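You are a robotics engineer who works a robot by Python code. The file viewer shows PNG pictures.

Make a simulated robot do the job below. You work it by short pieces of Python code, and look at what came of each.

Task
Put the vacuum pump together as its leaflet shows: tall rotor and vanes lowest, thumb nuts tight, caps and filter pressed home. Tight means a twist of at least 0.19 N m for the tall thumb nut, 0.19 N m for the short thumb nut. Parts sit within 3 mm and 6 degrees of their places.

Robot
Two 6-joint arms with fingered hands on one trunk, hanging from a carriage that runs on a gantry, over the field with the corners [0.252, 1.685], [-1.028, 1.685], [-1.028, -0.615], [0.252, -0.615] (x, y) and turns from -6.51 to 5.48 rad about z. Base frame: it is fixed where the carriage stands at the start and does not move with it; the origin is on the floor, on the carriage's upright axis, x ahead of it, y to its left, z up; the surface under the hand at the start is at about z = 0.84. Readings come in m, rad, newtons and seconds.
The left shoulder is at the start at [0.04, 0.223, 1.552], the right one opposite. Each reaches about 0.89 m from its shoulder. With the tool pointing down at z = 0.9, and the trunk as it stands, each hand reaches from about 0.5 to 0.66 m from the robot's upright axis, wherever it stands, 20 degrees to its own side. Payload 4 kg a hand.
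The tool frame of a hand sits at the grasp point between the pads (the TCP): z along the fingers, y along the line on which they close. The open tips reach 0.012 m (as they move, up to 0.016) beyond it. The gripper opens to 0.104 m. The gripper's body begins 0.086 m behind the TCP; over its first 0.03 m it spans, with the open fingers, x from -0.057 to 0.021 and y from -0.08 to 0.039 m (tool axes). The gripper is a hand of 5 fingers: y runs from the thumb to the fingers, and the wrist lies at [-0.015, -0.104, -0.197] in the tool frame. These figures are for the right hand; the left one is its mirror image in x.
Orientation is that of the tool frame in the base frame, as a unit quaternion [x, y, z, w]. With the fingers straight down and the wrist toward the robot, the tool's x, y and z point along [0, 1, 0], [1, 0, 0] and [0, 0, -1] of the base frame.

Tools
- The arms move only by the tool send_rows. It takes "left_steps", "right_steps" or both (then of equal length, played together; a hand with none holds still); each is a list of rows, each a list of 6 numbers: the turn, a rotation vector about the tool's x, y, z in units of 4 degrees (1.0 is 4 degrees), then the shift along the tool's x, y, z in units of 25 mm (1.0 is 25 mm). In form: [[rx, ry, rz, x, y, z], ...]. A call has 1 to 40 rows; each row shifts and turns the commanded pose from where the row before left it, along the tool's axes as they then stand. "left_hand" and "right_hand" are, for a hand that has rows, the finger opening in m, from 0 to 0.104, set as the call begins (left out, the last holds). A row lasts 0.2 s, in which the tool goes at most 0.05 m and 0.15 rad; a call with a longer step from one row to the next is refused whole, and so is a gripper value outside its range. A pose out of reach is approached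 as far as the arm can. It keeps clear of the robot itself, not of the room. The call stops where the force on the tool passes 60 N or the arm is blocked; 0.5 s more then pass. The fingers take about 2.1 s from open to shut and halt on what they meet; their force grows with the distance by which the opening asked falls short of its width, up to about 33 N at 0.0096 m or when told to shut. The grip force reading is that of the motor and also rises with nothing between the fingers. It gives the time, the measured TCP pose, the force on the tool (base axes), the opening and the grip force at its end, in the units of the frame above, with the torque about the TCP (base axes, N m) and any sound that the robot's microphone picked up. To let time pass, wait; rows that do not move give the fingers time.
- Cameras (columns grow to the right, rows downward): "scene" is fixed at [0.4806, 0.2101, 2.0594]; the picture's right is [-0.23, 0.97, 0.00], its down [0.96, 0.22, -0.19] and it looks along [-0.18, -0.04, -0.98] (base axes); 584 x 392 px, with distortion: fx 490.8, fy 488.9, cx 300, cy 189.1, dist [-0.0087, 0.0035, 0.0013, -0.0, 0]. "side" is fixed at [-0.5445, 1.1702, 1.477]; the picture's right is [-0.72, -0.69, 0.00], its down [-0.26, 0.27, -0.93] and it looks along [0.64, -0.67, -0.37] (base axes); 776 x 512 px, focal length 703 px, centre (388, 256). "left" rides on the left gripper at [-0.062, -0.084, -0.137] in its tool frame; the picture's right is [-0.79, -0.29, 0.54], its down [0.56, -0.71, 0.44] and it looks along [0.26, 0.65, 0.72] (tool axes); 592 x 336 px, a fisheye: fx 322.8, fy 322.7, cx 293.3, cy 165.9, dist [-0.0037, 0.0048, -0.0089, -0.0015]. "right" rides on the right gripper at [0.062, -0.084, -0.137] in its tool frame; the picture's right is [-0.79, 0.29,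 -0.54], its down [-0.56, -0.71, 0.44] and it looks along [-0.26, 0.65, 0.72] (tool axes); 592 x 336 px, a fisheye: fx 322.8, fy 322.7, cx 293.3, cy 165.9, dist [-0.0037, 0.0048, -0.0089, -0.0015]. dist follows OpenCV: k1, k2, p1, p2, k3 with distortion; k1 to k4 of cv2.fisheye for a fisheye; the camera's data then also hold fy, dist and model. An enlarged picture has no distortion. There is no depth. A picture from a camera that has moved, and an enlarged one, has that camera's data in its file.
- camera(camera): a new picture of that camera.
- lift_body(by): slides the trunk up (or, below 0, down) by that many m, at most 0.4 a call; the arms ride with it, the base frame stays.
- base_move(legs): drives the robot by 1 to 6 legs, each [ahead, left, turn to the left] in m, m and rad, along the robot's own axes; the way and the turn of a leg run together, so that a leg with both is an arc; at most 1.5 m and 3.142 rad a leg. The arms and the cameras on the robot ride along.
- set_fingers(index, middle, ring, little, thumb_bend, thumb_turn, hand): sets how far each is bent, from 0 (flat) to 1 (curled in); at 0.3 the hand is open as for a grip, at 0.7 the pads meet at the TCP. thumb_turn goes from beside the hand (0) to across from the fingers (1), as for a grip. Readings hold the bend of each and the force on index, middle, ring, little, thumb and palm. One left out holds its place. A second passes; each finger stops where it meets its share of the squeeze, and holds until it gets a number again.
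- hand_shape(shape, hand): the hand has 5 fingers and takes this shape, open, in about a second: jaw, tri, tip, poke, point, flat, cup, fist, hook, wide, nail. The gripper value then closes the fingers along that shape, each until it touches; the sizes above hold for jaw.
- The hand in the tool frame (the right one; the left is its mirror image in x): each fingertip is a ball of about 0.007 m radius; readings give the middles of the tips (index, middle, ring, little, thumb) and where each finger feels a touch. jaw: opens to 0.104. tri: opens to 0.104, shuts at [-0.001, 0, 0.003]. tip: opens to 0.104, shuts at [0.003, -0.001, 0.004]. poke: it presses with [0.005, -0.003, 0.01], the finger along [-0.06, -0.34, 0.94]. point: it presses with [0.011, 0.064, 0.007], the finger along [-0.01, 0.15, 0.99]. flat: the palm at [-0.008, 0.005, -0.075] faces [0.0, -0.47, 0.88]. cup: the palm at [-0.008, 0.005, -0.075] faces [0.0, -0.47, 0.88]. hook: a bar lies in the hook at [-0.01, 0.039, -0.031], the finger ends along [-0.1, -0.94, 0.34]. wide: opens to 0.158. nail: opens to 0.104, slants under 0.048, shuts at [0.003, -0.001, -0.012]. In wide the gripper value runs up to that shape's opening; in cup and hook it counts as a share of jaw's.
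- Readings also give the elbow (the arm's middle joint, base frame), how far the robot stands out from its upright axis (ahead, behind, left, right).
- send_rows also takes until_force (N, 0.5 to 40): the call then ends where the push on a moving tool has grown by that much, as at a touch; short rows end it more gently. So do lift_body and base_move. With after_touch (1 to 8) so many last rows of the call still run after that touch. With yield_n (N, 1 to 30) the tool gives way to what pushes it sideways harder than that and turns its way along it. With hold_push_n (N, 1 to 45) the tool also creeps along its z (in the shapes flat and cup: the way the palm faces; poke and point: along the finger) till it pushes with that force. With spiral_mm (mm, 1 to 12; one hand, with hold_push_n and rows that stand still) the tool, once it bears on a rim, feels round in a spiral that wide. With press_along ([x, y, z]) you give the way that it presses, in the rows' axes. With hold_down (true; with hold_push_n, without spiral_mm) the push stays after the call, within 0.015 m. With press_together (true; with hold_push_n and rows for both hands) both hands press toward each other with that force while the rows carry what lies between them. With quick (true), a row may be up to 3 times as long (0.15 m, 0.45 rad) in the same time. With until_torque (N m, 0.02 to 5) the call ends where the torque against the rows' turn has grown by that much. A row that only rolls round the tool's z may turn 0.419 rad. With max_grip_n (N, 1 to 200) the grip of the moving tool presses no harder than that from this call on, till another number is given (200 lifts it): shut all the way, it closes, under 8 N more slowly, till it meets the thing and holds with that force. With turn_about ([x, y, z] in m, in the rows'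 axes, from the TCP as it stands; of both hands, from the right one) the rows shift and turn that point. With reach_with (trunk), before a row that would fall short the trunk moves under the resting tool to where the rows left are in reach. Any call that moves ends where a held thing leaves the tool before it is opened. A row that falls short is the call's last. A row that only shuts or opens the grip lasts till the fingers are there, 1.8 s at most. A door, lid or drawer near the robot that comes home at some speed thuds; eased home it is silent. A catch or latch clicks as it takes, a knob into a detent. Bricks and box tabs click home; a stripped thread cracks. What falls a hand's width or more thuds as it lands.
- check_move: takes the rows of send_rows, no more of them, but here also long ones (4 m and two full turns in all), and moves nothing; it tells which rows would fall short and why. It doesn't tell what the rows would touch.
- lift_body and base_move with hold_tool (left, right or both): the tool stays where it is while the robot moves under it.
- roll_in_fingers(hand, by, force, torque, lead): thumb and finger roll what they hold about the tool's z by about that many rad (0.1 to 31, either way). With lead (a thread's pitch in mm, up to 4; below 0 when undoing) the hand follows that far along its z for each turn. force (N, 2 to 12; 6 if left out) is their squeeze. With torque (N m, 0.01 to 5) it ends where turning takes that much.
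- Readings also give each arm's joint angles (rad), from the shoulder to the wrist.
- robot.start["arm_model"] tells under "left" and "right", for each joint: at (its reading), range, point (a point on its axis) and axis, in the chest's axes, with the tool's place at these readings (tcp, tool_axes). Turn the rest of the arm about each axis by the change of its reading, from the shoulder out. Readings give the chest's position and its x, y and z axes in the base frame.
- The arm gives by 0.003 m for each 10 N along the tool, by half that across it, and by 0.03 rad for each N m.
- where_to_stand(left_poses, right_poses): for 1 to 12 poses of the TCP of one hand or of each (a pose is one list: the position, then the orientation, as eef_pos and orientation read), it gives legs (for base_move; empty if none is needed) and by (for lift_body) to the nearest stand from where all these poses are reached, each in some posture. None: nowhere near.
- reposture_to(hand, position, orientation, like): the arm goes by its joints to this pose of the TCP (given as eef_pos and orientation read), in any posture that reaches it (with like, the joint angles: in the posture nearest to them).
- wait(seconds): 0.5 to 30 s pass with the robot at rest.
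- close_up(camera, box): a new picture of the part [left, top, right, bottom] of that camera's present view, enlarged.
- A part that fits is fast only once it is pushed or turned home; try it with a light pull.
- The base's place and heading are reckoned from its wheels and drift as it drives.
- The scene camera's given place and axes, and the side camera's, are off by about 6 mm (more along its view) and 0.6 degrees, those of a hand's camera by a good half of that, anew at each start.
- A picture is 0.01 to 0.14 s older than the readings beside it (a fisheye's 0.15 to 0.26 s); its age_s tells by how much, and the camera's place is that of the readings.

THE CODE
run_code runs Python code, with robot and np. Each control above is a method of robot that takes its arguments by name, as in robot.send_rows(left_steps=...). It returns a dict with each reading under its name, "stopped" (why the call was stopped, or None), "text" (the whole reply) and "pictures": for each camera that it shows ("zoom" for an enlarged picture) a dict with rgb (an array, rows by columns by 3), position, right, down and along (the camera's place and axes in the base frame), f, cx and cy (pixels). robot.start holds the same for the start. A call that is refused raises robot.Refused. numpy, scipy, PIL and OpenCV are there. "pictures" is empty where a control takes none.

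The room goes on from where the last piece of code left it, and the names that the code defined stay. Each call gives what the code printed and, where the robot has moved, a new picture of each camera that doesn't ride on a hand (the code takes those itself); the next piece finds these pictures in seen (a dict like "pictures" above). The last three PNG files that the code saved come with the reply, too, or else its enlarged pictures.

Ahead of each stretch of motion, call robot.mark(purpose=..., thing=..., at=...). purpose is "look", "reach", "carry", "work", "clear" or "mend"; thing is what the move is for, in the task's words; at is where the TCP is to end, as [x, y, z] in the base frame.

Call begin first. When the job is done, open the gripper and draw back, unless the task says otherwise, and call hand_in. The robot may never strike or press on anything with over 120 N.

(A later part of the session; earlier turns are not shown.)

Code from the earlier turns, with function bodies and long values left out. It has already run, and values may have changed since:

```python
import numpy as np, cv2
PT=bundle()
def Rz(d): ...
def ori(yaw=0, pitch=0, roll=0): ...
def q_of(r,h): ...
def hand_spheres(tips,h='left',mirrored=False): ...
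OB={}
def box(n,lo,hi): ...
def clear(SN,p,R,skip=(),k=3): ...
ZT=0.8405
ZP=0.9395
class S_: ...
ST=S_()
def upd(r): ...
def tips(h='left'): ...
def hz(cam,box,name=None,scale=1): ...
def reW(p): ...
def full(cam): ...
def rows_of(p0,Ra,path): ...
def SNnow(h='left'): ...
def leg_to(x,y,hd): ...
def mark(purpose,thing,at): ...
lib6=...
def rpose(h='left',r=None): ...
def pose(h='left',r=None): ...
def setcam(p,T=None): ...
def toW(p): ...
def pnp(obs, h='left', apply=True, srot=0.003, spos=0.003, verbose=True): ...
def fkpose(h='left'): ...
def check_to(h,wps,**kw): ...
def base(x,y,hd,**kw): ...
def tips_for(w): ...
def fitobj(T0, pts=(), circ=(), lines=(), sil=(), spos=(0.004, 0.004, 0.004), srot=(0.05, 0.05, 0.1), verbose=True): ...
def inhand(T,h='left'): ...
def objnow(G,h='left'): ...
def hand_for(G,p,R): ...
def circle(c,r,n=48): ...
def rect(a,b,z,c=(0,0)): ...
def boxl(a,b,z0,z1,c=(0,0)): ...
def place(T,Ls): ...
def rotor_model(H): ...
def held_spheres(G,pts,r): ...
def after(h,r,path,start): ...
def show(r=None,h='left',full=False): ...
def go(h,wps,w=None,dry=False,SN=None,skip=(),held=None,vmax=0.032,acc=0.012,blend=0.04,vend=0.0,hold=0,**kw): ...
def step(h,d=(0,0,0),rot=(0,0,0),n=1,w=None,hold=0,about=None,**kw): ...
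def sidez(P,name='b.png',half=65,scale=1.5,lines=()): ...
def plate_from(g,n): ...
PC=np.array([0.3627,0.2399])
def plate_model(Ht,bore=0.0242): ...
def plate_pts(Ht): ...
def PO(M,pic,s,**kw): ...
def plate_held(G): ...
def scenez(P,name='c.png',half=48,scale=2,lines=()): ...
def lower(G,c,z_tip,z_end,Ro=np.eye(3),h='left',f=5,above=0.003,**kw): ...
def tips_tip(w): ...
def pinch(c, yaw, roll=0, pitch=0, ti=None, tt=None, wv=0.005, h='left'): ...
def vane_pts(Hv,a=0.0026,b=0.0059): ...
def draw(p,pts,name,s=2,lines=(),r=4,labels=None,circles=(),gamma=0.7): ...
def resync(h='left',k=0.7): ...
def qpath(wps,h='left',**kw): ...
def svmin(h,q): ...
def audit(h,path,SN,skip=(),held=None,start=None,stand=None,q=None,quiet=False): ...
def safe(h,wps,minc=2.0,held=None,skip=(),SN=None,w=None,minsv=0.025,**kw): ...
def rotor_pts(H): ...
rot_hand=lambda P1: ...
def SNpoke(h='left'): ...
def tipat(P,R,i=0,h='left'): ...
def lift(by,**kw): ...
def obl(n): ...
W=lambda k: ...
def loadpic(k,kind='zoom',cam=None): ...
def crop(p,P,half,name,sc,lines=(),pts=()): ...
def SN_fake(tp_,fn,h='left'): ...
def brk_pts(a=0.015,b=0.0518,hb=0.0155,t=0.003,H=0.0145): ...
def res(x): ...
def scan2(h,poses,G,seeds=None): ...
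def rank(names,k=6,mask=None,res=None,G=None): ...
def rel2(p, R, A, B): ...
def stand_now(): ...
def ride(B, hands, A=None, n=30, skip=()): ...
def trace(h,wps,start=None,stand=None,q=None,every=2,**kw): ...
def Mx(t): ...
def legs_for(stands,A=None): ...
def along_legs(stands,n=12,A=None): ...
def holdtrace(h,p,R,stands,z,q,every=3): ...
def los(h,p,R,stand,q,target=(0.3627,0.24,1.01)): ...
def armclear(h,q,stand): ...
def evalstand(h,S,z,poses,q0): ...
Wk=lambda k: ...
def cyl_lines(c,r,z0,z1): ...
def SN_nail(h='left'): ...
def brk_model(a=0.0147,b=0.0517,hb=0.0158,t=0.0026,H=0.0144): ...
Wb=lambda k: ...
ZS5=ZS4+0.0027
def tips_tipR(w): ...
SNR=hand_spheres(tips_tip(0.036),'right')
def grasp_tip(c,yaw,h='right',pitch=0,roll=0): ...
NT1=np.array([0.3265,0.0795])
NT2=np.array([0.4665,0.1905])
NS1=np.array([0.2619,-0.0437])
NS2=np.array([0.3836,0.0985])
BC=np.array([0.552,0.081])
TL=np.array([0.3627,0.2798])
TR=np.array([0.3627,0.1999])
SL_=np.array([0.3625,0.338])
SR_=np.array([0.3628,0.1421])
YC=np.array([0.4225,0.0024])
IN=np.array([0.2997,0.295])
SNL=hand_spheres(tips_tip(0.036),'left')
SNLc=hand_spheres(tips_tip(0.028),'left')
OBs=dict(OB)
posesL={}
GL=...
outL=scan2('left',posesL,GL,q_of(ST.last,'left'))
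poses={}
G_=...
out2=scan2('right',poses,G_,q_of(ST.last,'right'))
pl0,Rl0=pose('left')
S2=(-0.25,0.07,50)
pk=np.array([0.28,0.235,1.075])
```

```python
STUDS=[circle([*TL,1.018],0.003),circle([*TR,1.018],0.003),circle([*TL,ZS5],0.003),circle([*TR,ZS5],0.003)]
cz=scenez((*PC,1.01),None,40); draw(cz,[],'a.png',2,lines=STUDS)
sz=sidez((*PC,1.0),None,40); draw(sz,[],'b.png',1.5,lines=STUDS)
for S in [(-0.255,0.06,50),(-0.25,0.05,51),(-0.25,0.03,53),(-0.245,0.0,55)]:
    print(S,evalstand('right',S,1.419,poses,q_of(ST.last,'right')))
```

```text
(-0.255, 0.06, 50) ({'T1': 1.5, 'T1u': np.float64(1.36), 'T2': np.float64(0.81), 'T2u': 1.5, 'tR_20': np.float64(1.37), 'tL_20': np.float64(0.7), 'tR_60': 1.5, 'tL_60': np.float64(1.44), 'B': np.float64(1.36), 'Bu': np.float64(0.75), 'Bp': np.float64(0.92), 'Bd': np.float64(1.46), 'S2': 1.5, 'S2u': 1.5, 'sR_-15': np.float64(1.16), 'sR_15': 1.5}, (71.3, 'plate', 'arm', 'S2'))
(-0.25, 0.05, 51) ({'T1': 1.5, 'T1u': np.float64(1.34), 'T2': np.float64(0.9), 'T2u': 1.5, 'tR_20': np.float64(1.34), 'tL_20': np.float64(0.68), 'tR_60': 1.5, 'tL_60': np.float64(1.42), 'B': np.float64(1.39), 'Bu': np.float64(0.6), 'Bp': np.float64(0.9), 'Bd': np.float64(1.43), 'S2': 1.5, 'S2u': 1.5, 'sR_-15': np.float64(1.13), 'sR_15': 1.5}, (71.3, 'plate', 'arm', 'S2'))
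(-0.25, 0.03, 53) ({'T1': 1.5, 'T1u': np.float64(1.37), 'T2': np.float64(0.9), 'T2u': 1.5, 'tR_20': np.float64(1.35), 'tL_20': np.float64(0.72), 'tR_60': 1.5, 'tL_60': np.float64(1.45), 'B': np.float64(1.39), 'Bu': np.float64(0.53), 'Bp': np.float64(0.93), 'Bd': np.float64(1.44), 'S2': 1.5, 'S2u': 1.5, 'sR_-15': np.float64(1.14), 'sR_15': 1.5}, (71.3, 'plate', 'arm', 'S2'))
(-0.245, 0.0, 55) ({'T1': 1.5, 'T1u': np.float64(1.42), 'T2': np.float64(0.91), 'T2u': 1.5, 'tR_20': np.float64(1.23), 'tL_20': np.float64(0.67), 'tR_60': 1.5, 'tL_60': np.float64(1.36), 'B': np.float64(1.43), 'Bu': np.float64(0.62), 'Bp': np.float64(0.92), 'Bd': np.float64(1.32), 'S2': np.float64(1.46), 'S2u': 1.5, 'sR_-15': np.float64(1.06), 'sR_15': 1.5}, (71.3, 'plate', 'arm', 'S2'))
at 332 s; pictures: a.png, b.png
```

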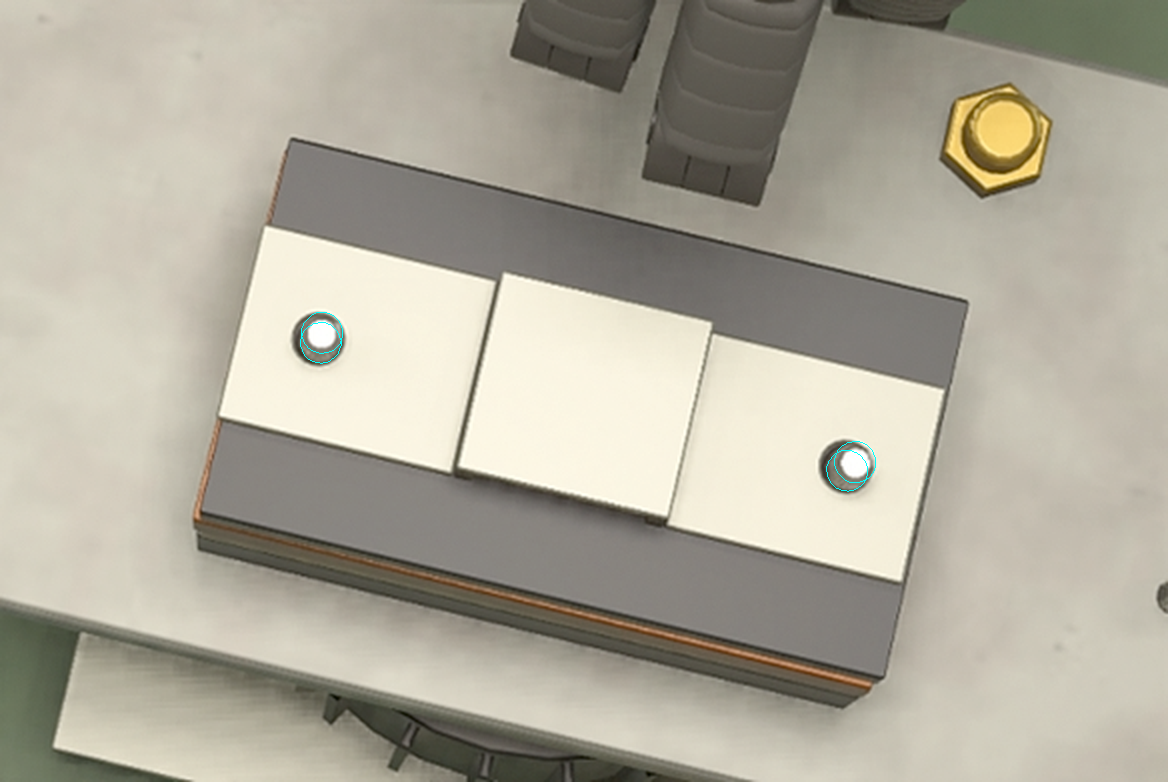

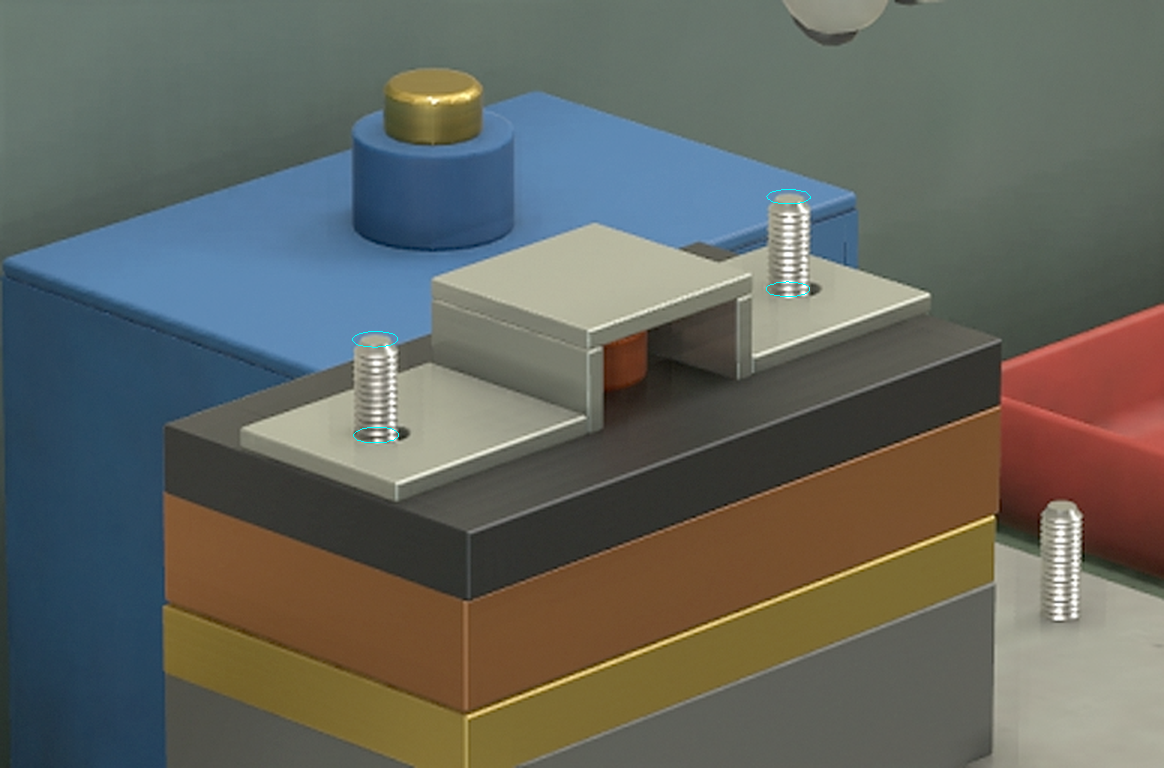

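```python
S2=(-0.255,0.06,50)
o=ride(S2,{'left':(*rpose('left'),SNnow('left')),'right':(*rpose('right'),SNnow('right'))})
pe,Re=rel2(*rpose('right'),stand_now(),S2)
mark('reach','tall thumb nut',pe)
r=base(*S2)
print(stand_now())
r=upd(robot.hand_shape(shape='tip',hand='right')); show(r,'right',True)
ST.cur={}; print(pose('right'))
```

```text
left [(58.7, 'rack', 'm1'), (59.7, 'brkhat', 'mT'), (66.6, 'studL', 'mT')] mid [0.124 0.577 1.077] end [-0.21   0.688  1.077] [94.1 -0.2  0. ]
right [(70.2, 'plate', 'rT'), (128.6, 'stack', 'r2'), (137.1, 'table', 'mT')] mid [-0.048 -0.119  0.985] end [0.164 0.077 0.985] [50.   0.1 -0. ]
t 336.9 stop  | p [-0.2052  0.6897  1.077 ] ypr [93.21 -0.23 -0.11] F [0.6, 0.2, 0.6] M [-0.02, -0.05, 0.02] w 0.0459 ff [0.0, 0.0, 0.1, 0.0, 0.0, 0.0]
  extra {'cut short': 'leg 1'}
  chest (array([-0.2567,  0.0634,  1.4198]), np.float64(0.8617687357595337))
(np.float64(-0.2567), np.float64(0.0634), np.float64(49.375711475345945))
t 337.8 stop  | p [0.1639 0.0743 0.9849] ypr [49.4   0.04 -0.11] F [1.0, -0.5, 0.3] M [-0.08, 0.0, 0.01] w 0.0991 ff [0.0, 0.1, 0.0, 0.0, 0.1, 0.1]
  tips [[0.0109, 0.0575, 0.0027], [-0.0102, -0.0031, -0.0459], [-0.0255, -0.0072, -0.0486], [-0.0417, -0.0104, -0.0571], [0.0001, -0.0596, 0.0017]] bend [0.32, 0.92, 0.91, 0.92, 0.3, 0.98] q [-0.668, 0.356, 0.0, 2.445, 0.098, -1.119, 0.302] chest [-0.2565, 0.0633, 1.4191]
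(array([0.1639, 0.0743, 0.9849]), array([[-0.7592,  0.6508,  0.0019],
       [ 0.6508,  0.7592, -0.0007],
       [-0.0019,  0.0007, -1.    ]]))
at 338 s; pictures: scene, side
```

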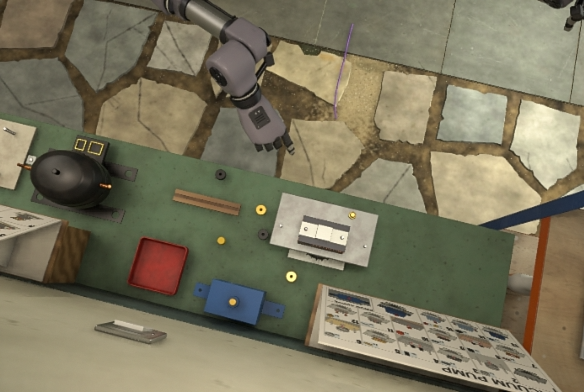

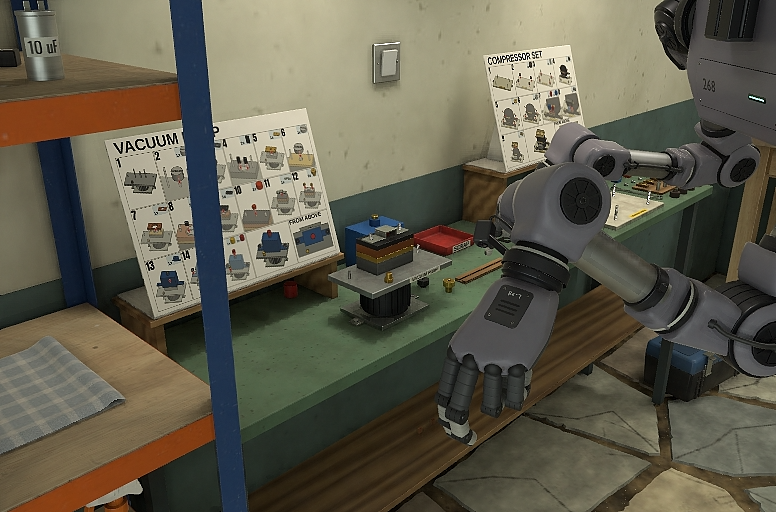

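```python
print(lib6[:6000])
f=full('right'); 
draw(f,[PT[k] for k in ('cLF','cRF','cRB','cLB','kFR','kFL','kBR','kBL') if k in PT]+[(*NT1,0.866),(*NS1,0.8576),(*NS2,0.8576),(*YC,0.8555)],'a.png',2)
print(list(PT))
```

```text
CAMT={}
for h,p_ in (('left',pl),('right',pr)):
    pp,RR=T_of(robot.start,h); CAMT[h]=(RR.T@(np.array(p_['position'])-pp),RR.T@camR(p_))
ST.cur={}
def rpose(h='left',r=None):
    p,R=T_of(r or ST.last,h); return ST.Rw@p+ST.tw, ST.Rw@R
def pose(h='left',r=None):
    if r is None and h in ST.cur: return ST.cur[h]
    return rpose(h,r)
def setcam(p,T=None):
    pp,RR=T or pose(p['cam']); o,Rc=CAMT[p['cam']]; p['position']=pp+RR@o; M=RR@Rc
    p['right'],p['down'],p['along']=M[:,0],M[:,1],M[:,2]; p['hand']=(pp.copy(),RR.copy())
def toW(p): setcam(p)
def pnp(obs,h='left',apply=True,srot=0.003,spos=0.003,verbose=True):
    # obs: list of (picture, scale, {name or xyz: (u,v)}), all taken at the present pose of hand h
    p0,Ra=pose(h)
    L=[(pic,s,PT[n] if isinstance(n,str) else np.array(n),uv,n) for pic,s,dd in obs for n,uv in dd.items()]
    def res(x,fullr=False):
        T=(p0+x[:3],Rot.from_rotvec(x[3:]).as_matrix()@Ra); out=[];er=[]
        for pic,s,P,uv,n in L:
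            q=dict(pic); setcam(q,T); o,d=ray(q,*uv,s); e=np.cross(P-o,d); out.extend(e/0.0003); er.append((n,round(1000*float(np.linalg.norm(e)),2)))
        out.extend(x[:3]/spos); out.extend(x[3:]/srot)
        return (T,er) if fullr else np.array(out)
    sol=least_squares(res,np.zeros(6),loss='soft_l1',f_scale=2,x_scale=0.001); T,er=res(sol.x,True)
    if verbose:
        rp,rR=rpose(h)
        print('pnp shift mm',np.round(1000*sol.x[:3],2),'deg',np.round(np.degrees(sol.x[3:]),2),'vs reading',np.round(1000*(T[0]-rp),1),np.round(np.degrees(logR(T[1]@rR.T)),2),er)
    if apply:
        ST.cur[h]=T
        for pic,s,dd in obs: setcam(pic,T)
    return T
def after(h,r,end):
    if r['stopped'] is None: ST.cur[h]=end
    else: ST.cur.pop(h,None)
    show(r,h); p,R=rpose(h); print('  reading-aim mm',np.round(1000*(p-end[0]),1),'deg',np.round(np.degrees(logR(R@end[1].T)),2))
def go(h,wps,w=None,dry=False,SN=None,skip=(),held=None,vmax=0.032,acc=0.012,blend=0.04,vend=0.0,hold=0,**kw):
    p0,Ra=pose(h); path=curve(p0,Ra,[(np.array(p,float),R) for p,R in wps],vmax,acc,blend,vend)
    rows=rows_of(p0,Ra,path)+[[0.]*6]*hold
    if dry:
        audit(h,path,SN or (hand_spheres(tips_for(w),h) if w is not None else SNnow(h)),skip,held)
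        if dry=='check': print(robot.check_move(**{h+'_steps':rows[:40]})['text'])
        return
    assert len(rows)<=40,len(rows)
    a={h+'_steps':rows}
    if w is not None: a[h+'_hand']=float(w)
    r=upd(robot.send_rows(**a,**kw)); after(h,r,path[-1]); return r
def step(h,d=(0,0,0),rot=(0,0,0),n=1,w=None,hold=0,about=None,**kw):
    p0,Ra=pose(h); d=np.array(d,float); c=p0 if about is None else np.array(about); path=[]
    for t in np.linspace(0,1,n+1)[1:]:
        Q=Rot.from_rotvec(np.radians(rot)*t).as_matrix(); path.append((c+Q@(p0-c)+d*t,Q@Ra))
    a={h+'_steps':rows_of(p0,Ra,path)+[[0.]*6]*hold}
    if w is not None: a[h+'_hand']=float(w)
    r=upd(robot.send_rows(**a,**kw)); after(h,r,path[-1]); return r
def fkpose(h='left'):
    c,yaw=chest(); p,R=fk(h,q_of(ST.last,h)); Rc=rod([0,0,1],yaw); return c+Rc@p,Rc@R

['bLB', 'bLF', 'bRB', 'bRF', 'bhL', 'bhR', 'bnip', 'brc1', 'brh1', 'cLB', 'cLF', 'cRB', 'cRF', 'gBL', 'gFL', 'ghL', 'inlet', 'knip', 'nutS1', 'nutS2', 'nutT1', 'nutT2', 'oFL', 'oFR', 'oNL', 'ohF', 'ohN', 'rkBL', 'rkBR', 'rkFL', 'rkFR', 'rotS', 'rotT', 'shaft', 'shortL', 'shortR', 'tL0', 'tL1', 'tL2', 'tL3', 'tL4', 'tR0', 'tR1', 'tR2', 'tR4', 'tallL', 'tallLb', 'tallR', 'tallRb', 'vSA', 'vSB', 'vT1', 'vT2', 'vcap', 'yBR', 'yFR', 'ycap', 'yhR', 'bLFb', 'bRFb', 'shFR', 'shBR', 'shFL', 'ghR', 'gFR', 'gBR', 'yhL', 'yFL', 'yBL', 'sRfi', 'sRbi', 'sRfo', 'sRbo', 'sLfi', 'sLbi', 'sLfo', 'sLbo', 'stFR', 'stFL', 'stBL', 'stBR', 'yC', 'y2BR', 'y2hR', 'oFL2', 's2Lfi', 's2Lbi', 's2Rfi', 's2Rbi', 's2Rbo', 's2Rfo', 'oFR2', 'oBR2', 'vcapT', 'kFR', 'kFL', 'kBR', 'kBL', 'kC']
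at 338 s; pictures: a.png
```

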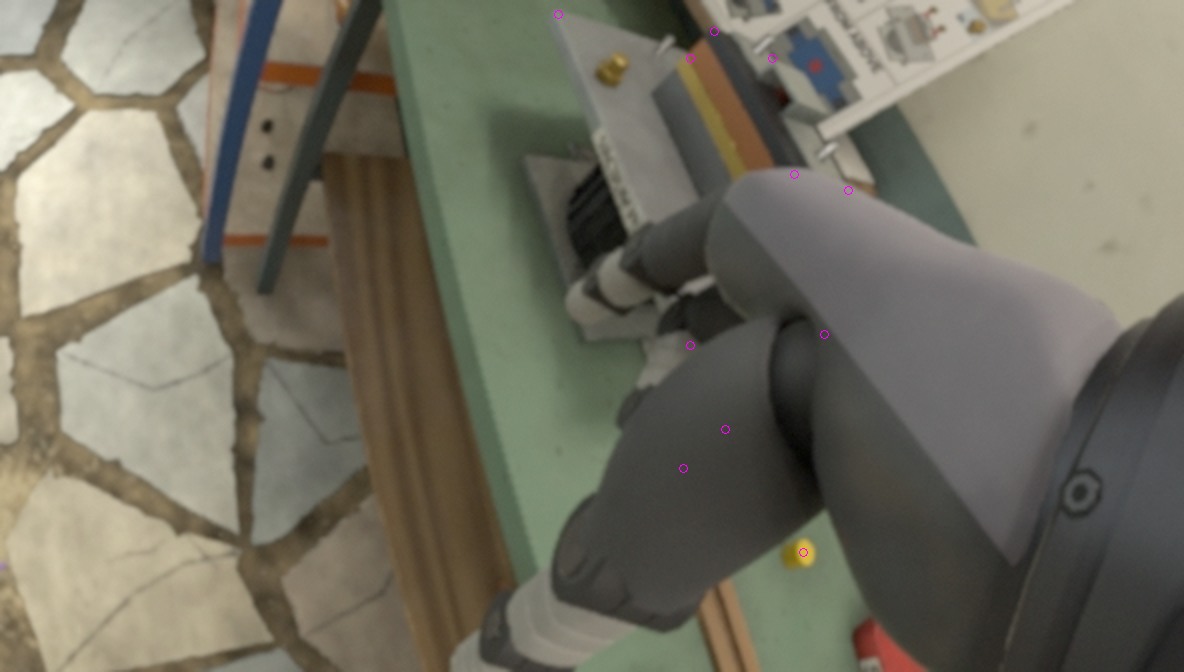

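```python
SNR38=hand_spheres(tips_tip(0.038),'right')
for y in (0,5,10,15,20,25):
    print(y,[clear(SNR38,*grasp_tip((*NT1,z),y),skip=('nutT1','table'),k=2) for z in (0.860,0.90,0.93)])
pg,Rg=grasp_tip((*NT1,0.860),10)
pre=pg+[0,0,0.03]
wps=[((0.31,0.065,0.965),ori(12)),(pre,Rg)]
go('right',wps,w=0.038,dry='check',SN=hand_spheres(tips_tip(0.07),'right'))
go('right',wps,w=0.038,dry=True,SN=SNR38)
```

```text
0 [[(10.6, 'nutS2', 'i2'), (26.6, 'plate', 'i0')], [(29.6, 'plate', 'i1'), (39.8, 'nutS2', 'iT')], [(32.5, 'plate', 'i2'), (43.5, 'sstudR', 'i1')]]
5 [[(10.0, 'nutS2', 'i2'), (24.1, 'plate', 'i0')], [(26.1, 'plate', 'i1'), (38.1, 'sstudR', 'i0')], [(29.5, 'plate', 'i2'), (40.1, 'sstudR', 'i1')]]
10 [[(9.8, 'nutS2', 'i2'), (21.6, 'plate', 'i0')], [(22.7, 'plate', 'i1'), (35.2, 'sstudR', 'i0')], [(26.6, 'plate', 'i2'), (36.8, 'sstudR', 'i1')]]
15 [[(10.1, 'nutS2', 'i2'), (19.2, 'plate', 'i0')], [(19.4, 'plate', 'i1'), (32.3, 'sstudR', 'i0')], [(23.8, 'plate', 'i2'), (33.6, 'sstudR', 'i1')]]
20 [[(10.8, 'nutS2', 'i2'), (16.8, 'plate', 'i0')], [(16.2, 'plate', 'i1'), (29.1, 'sstudR', 'i1')], [(21.1, 'plate', 'i2'), (30.6, 'sstudR', 'i1')]]
25 [[(11.8, 'nutS2', 'i2'), (14.4, 'plate', 'i0')], [(13.2, 'plate', 'i1'), (26.1, 'sstudR', 'i1')], [(18.5, 'plate', 'i2'), (27.8, 'sstudR', 'i1')]]
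rows 12 ik err 0.0000 margin 0.08 dq 0.11 sv 0.057@0 clear [(20.6, 'plate', 'i1', 11), (25.7, 'nutS2', 'iT', 11), (31.3, 'nutT1', 'iT', 11), (33.9, 'sstudR', 'i0', 11)] arm (131.4, 'plate', 'arm')
every row is in reach
rows 12 ik err 0.0000 margin 0.08 dq 0.11 sv 0.057@0 clear [(20.5, 'nutT1', 'iT', 11), (22.4, 'plate', 'i0', 11), (30.8, 'nutS2', 'iT', 11), (35.1, 'sstudR', 'i0', 11)] arm (131.4, 'plate', 'arm')
at 338 s; pictures: scene, side
```

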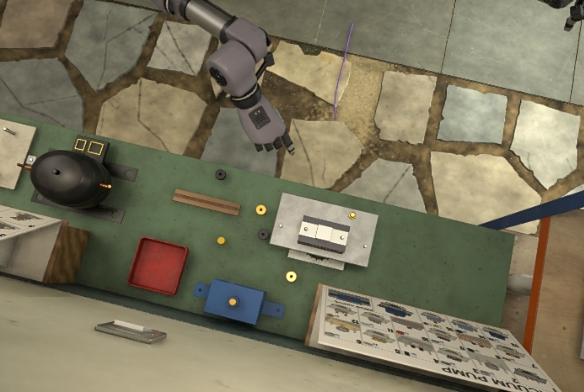

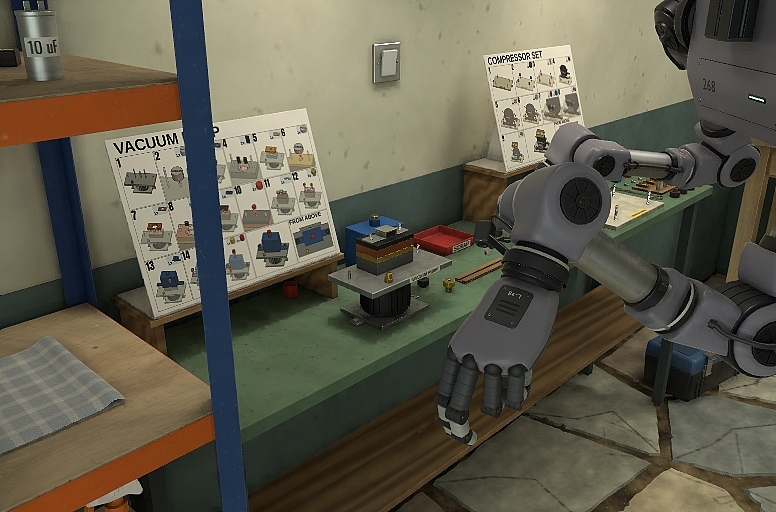

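```python
mark('reach','tall thumb nut',pg)
r=safe('right',wps,w=0.038,SN=SNR38,hold=2,max_grip_n=200); show(r,'right',True)
H1=hz('right',[156,130,362,336]); 
NUTT=lambda: [circle([0,0,0.0255],0.0125),circle([0,0,0.0135],0.0125),circle([0,0,0],0.007),circle([0,0,0.0255],0.0035)]
draw(H1,[(*NT1,0.866),(*NS2,0.8576),(*YC,0.8555),PT['cRF'],PT['cRB']],'a.png',1.5,lines=place((np.array([*NT1,ZT]),np.eye(3)),NUTT()))
sz=sidez((*NT1,0.875),None,35); draw(sz,[pose('right')[0]+pose('right')[1]@t for t in tips('right')[[0,4]]],'b.png',1.5,lines=place((np.array([*NT1,ZT]),np.eye(3)),NUTT()))
f=full('right'); draw(f,[PT[k] for k in ('cLF','cRF','cRB','cLB','kFR','kFL','kBR','kBL')]+[(*NT1,0.866),(*NS1,0.8576),(*NS2,0.8576),(*YC,0.8555)],'c.png',2)
```

```text
rows 12 ik err 0.0000 margin 0.08 dq 0.11 sv 0.057@0 clear [(20.5, 'nutT1', 'iT', 11), (22.4, 'plate', 'i0', 11), (30.8, 'nutS2', 'iT', 11), (35.1, 'sstudR', 'i0', 11)] arm (131.4, 'plate', 'arm')
t 340.8 stop  | p [0.3277 0.0765 0.8928] ypr [10.14 -0.31  0.19] F [-0.6, -0.5, -1.2] M [0.0, 0.01, -0.01] w 0.037 ff [0.1, 0.1, 0.0, 0.0, 0.0, 0.0]
  extra {'right_mean force': [0.31, 0.45, -0.06]}
  cur [0.3276 0.0763 0.8935] reading-cur mm [ 0.1  0.2 -0.7] deg [0.13 0.34 0.14]
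t 340.8 stop  | p [0.3277 0.0765 0.8928] ypr [10.14 -0.31  0.19] F [-0.6, -0.5, -1.2] M [0.0, 0.01, -0.01] w 0.037 ff [0.1, 0.1, 0.0, 0.0, 0.0, 0.0]
  tips [[0.0079, 0.0241, 0.0042], [-0.0098, -0.0039, -0.0476], [-0.0257, -0.0073, -0.0553], [-0.0429, -0.0105, -0.0618], [0.0003, -0.0272, 0.0032]] bend [0.56, 0.93, 0.95, 0.96, 0.56, 1.0] q [-0.253, 0.351, 0.0, 1.81, -0.143, -1.098, 0.894] chest [-0.2565, 0.0633, 1.4191]
  extra {'right_mean force': [0.31, 0.45, -0.06]}
at 341 s; pictures: scene, side, a.png, b.png, c.png
```

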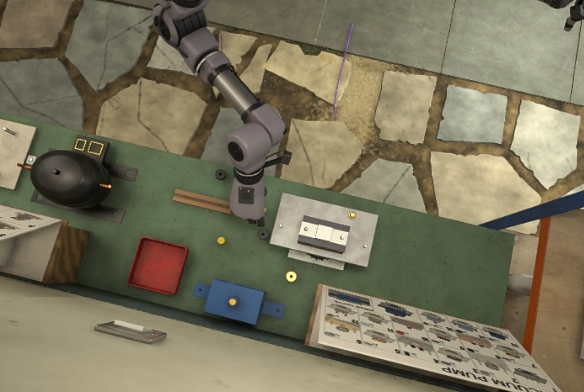

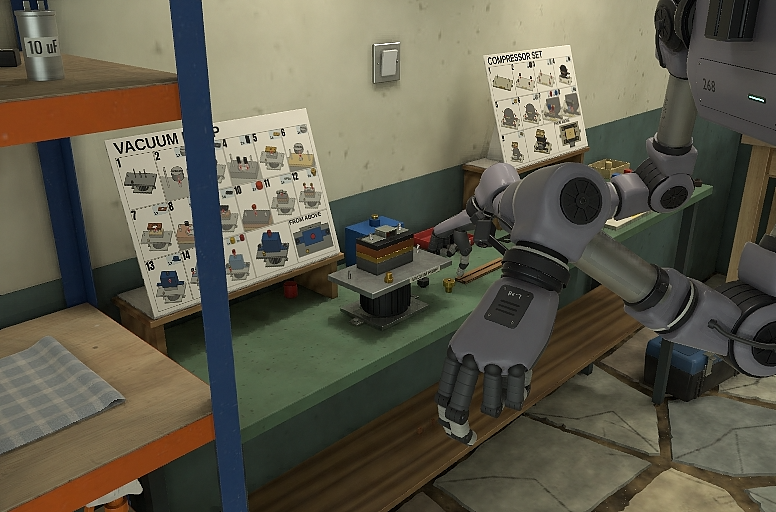

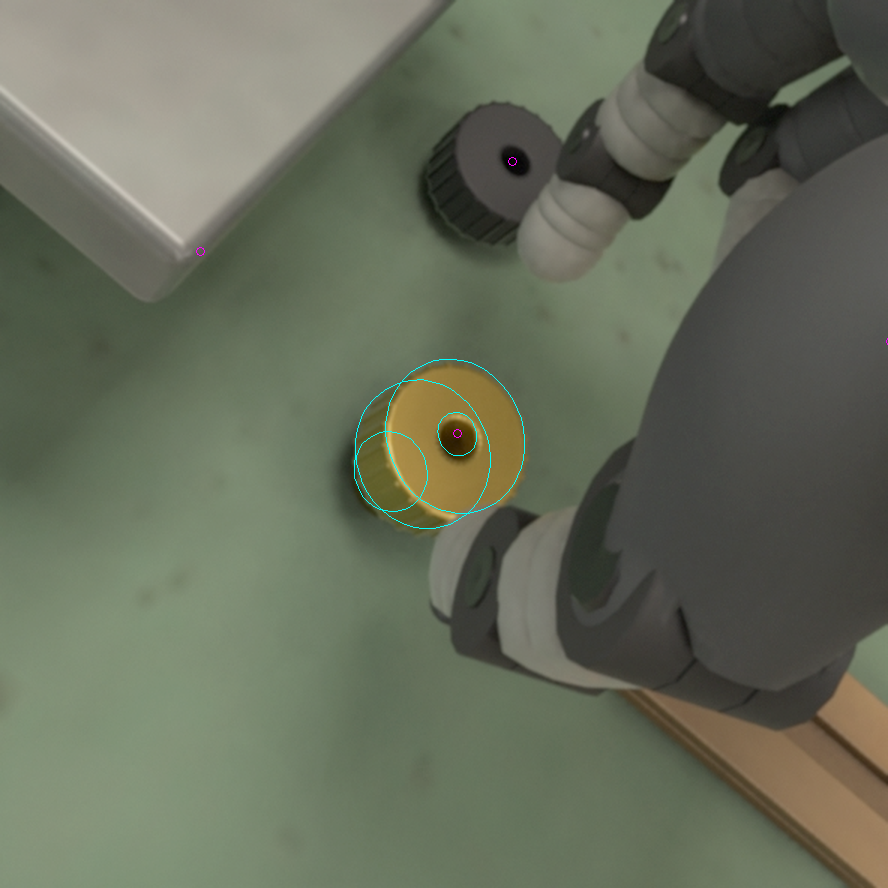

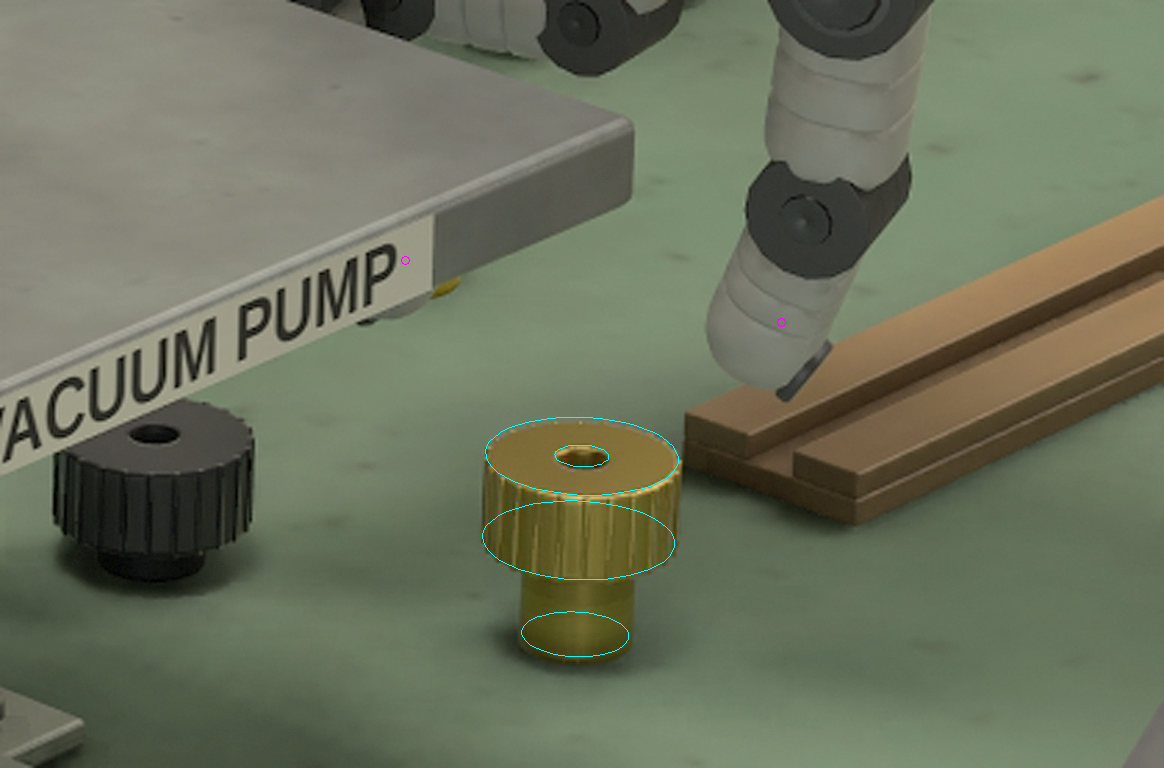

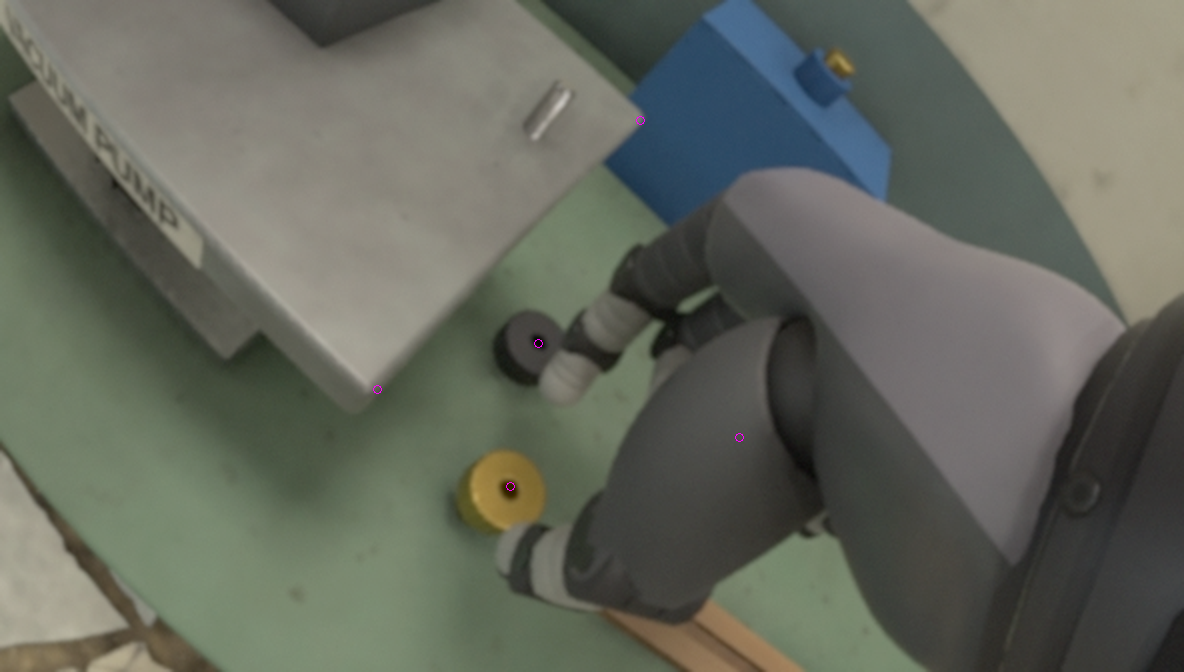

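```python
pnp([(H1,1.5,{(*NT1,0.866):(458.5,438),(*NS2,0.8576):(515.5,160.5)})],h='right',spos=0.0015,srot=0.002)
pg=np.array([*NT1,0.860])-Rg@np.array([0.0037,-0.0012,0.0037])
r=safe('right',[(pg,Rg)],skip=('nutT1',),minc=2,vmax=0.015,acc=0.008,hold=0,until_force=8)
assert not r['stopped']
r=step('right',w=0.0,hold=4,max_grip_n=10); show(r,'right',True)
H2=hz('right',[190,150,360,320]); draw(H2,[],'a.png',1.5,lines=place((np.array([*NT1,ZT]),np.eye(3)),NUTT()))
sz=sidez((*NT1,0.865),None,30); draw(sz,[pose('right')[0]+pose('right')[1]@t for t in tips('right')[[0,4]]],'b.png',1.5,lines=place((np.array([*NT1,ZT]),np.eye(3)),NUTT()))
```

```text
pnp shift mm [ 0.85  0.16 -1.38] deg [-0.01  0.03  0.01] vs reading [ 0.7 -0.  -0.7] [-0.14 -0.31 -0.13] [((np.float64(0.3265), np.float64(0.0795), 0.866), 0.3), ((np.float64(0.3836), np.float64(0.0985), 0.8576), 0.31)]
rows 4 ik err 0.0000 margin 0.49 dq 0.04 sv 0.128@3 clear [(10.6, 'nutS2', 'i2', 3), (11.9, 'table', 'iT', 3), (21.9, 'plate', 'i0', 3), (34.9, 'sstudR', 'i0', 0)] arm (107.3, 'plate', 'arm')
t 342.4 stop  | p [0.3283 0.0762 0.8647] ypr [10.14 -0.31  0.19] F [0.6, 0.2, -0.5] M [-0.01, 0.02, 0.0] w 0.037 ff [0.1, 0.0, 0.0, 0.1, 0.1, 0.0]
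  cur [0.3283 0.0761 0.8637] reading-cur mm [-0.   0.1  1. ] deg [0.13 0.34 0.14]
t 344.6 stop  | p [0.3281 0.0762 0.8646] ypr [10.14 -0.31  0.19] F [-0.5, 0.2, 0.3] M [-0.02, 0.02, 0.03] w 0.0203 ff [8.6, 0.0, 0.0, 0.1, 8.6, 0.1]
  extra {'right_mean force': [-0.03, 0.1, 0.05], 'right_touch': [[0.005, 0.0125, 0.0039], None, None, None, [0.0008, -0.01, 0.0034]]}
  cur [0.3283 0.0761 0.8637] reading-cur mm [-0.2  0.1  0.9] deg [0.13 0.34 0.14]
t 344.6 stop  | p [0.3281 0.0762 0.8646] ypr [10.14 -0.31  0.19] F [-0.5, 0.2, 0.3] M [-0.02, 0.02, 0.03] w 0.0203 ff [8.6, 0.0, 0.0, 0.1, 8.6, 0.1]
  tips [[0.008, 0.0159, 0.0039], [-0.0098, -0.003, -0.0574], [-0.0267, -0.0061, -0.0654], [-0.0417, -0.0093, -0.0685], [-0.0009, -0.0159, 0.0042]] bend [0.63, 1.0, 1.0, 1.0, 0.63, 1.0] q [-0.243, 0.318, 0.0, 1.714, -0.178, -1.012, 0.897] chest [-0.2565, 0.0633, 1.4191]
  extra {'right_mean force': [-0.03, 0.1, 0.05], 'right_touch': [[0.005, 0.0125, 0.0039], None, None, None, [0.0008, -0.01, 0.0034]]}
at 345 s; pictures: scene, side, a.png, b.png
```

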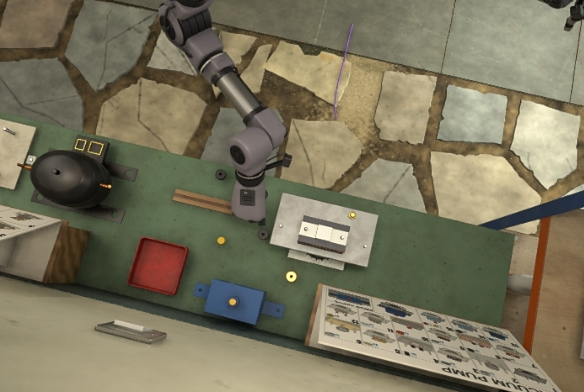

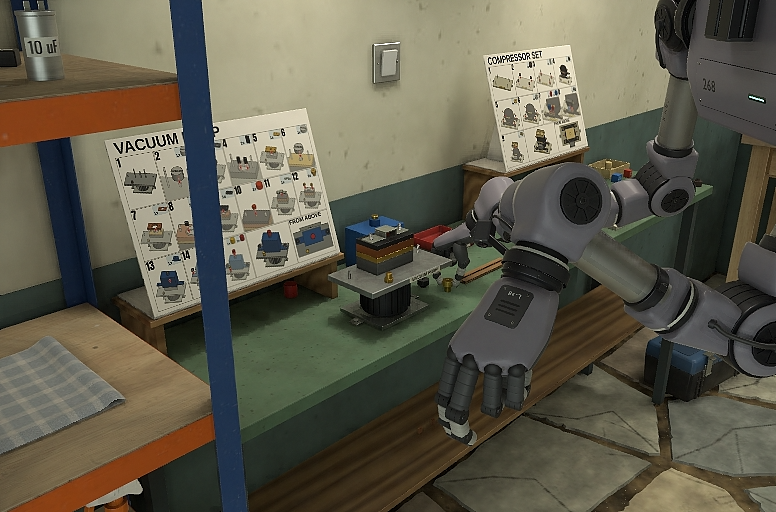

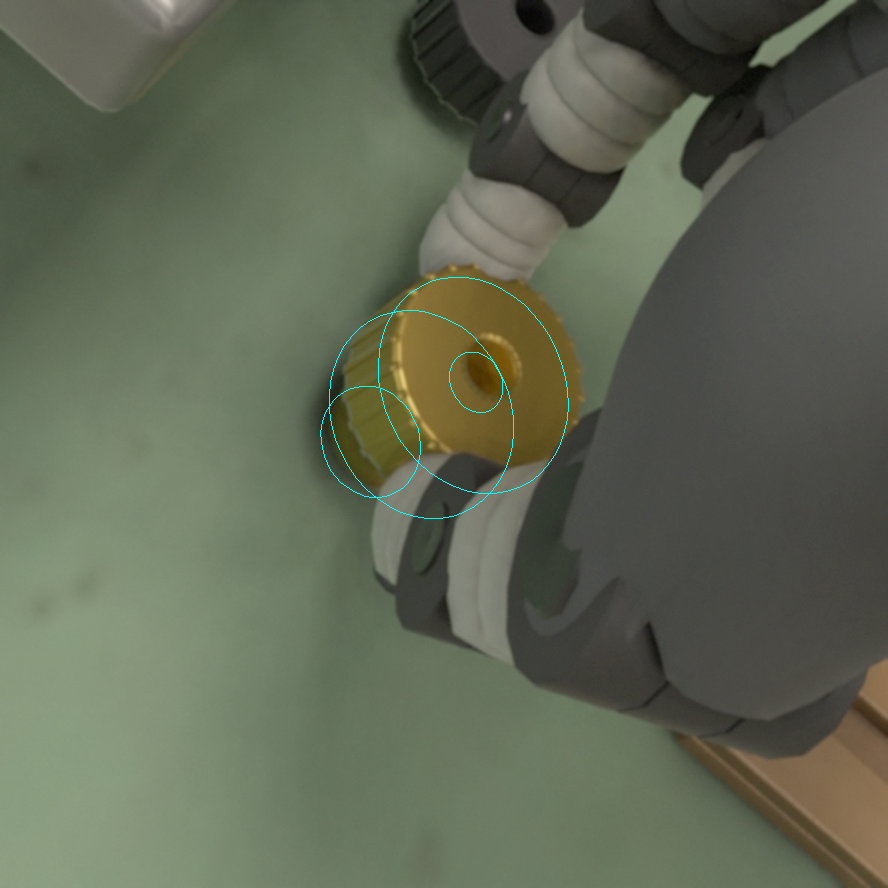

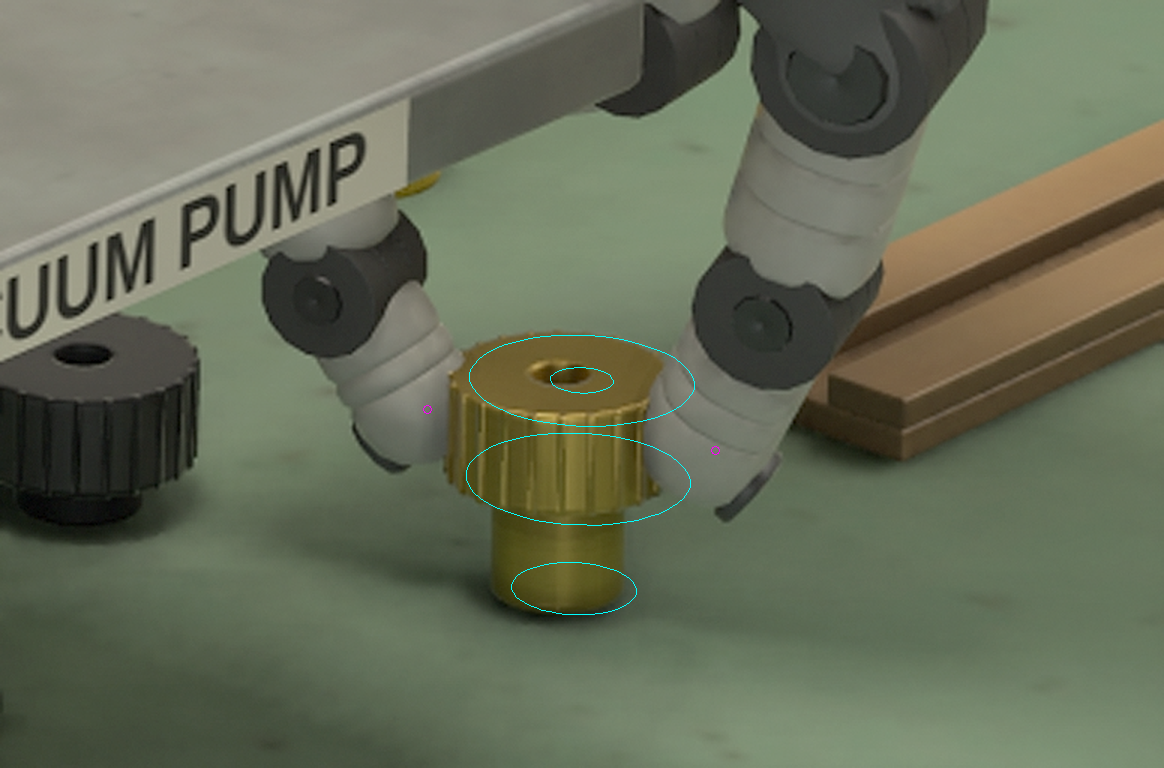

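```python
HN=0.0255
T=fitobj((np.array([*NT1,ZT]),np.eye(3)),pts=[(H2,1.5,(0,0,HN),(494,364)),(sz,1.5,(0,0,HN),(560,373)),(sz,1.5,(0,0,0),(556,585))],spos=(0.005,0.005,0.0005),srot=(0.01,0.01,0.001))
GN=inhand((T[0],np.eye(3)),'right'); print(GN[0])
OB.pop('nutT1',None)
def nut_held(G,H=HN): return held_spheres(G,[(0,0,0.007)],0.007).tolist()+held_spheres(G,[(0.0065*np.cos(a),0.0065*np.sin(a),H-0.006) for a in np.linspace(0,6.28,9)],0.006).tolist()
ph,Rh=hand_for(GN,(*TL,1.018+0.007),Rz(35))
p0,Ra=pose('right')
wps=[(p0+[-0.003,-0.006,0.09],Ra),((0.335,0.12,1.075),ori(25)),(ph+[0,-0.01,0.022],Rh),(ph,Rh)]
mark('carry','tall thumb nut',ph-[0,0,0.007])
r=safe('right',wps,held=np.array(nut_held(GN)),skip=('table',),minc=4,hold=2,blend=0.05)
```

```text
fit p [0.3299 0.0787 0.8399] rot deg [ 0.04  0.67 -0.  ] sd [0.32 0.34 0.25] [0.5  0.53 0.06] res [0.1 0.1 0.3]
[0.0024 0.002  0.0238]
rows 16 ik err 0.0000 margin 0.31 dq 0.13 sv 0.065@7 clear [(7.0, 'studL', 'held', 15), (17.9, 'nutS2', 'i2', 0), (20.6, 'brk', 'held', 15), (21.8, 'brkhat', 'held', 15)] arm (113.3, 'plate', 'arm')
t 348.3 stop  | p [0.3635 0.2766 1.0493] ypr [44.97 -0.26  0.02] F [-0.2, 0.0, 0.5] M [-0.02, -0.02, 0.01] w 0.0215 ff [8.4, 0.0, 0.0, 0.0, 8.3, 0.0]
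  extra {'right_mean force': [0.17, 0.49, -0.47], 'right_touch': [[0.0057, 0.0119, 0.004], None, None, None, [0.0017, -0.0117, 0.0032]]}
  cur [0.363  0.2767 1.0488] reading-cur mm [ 0.5 -0.1  0.5] deg [-0.17  0.19 -0.03]
at 348 s; pictures: scene, side
```

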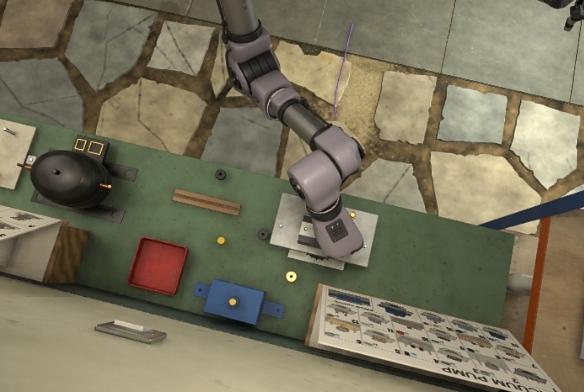

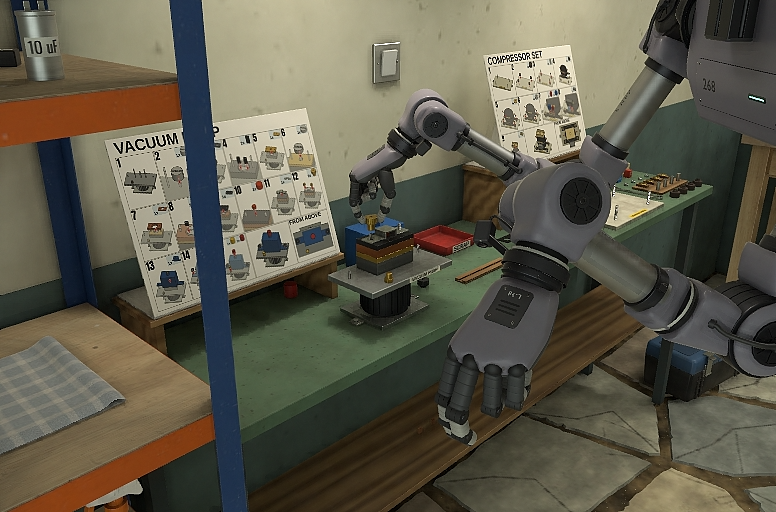

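```python
show(None,'right',True)
Tn=objnow(GN,'right'); print(Tn[0])
H3=hz('right',[170,130,376,336]); draw(H3,[PT['kFL'],PT['kBL'],PT['kFR'],(*TL,1.018),(*IN,0.9577),(*SL_,0.9567)],'a.png',1.5,lines=place(Tn,NUTT()))
sz=sidez((*TL,1.03),None,30); draw(sz,[],'b.png',1.5,lines=place(Tn,NUTT())+STUDS)
cz=scenez((*TL,1.03),None,33); draw(cz,[],'c.png',2,lines=place(Tn,NUTT())+STUDS)
```

```text
t 348.3 stop  | p [0.3635 0.2766 1.0493] ypr [44.97 -0.26  0.02] F [-0.2, 0.0, 0.5] M [-0.02, -0.02, 0.01] w 0.0215 ff [8.4, 0.0, 0.0, 0.0, 8.3, 0.0]
  tips [[0.008, 0.0159, 0.0039], [-0.0099, -0.0018, -0.0592], [-0.0267, -0.0039, -0.0647], [-0.0426, -0.0078, -0.071], [0.0007, -0.0166, 0.0017]] bend [0.64, 1.0, 1.0, 1.0, 0.62, 1.0] q [0.339, 0.168, 0.0, 1.777, 0.115, -1.473, 0.101] chest [-0.2565, 0.0632, 1.4191]
  extra {'right_mean force': [0.17, 0.49, -0.47], 'right_touch': [[0.0057, 0.0119, 0.004], None, None, None, [0.0017, -0.0117, 0.0032]]}
[0.3627 0.2798 1.025 ]
at 348 s; pictures: a.png, b.png, c.png
```

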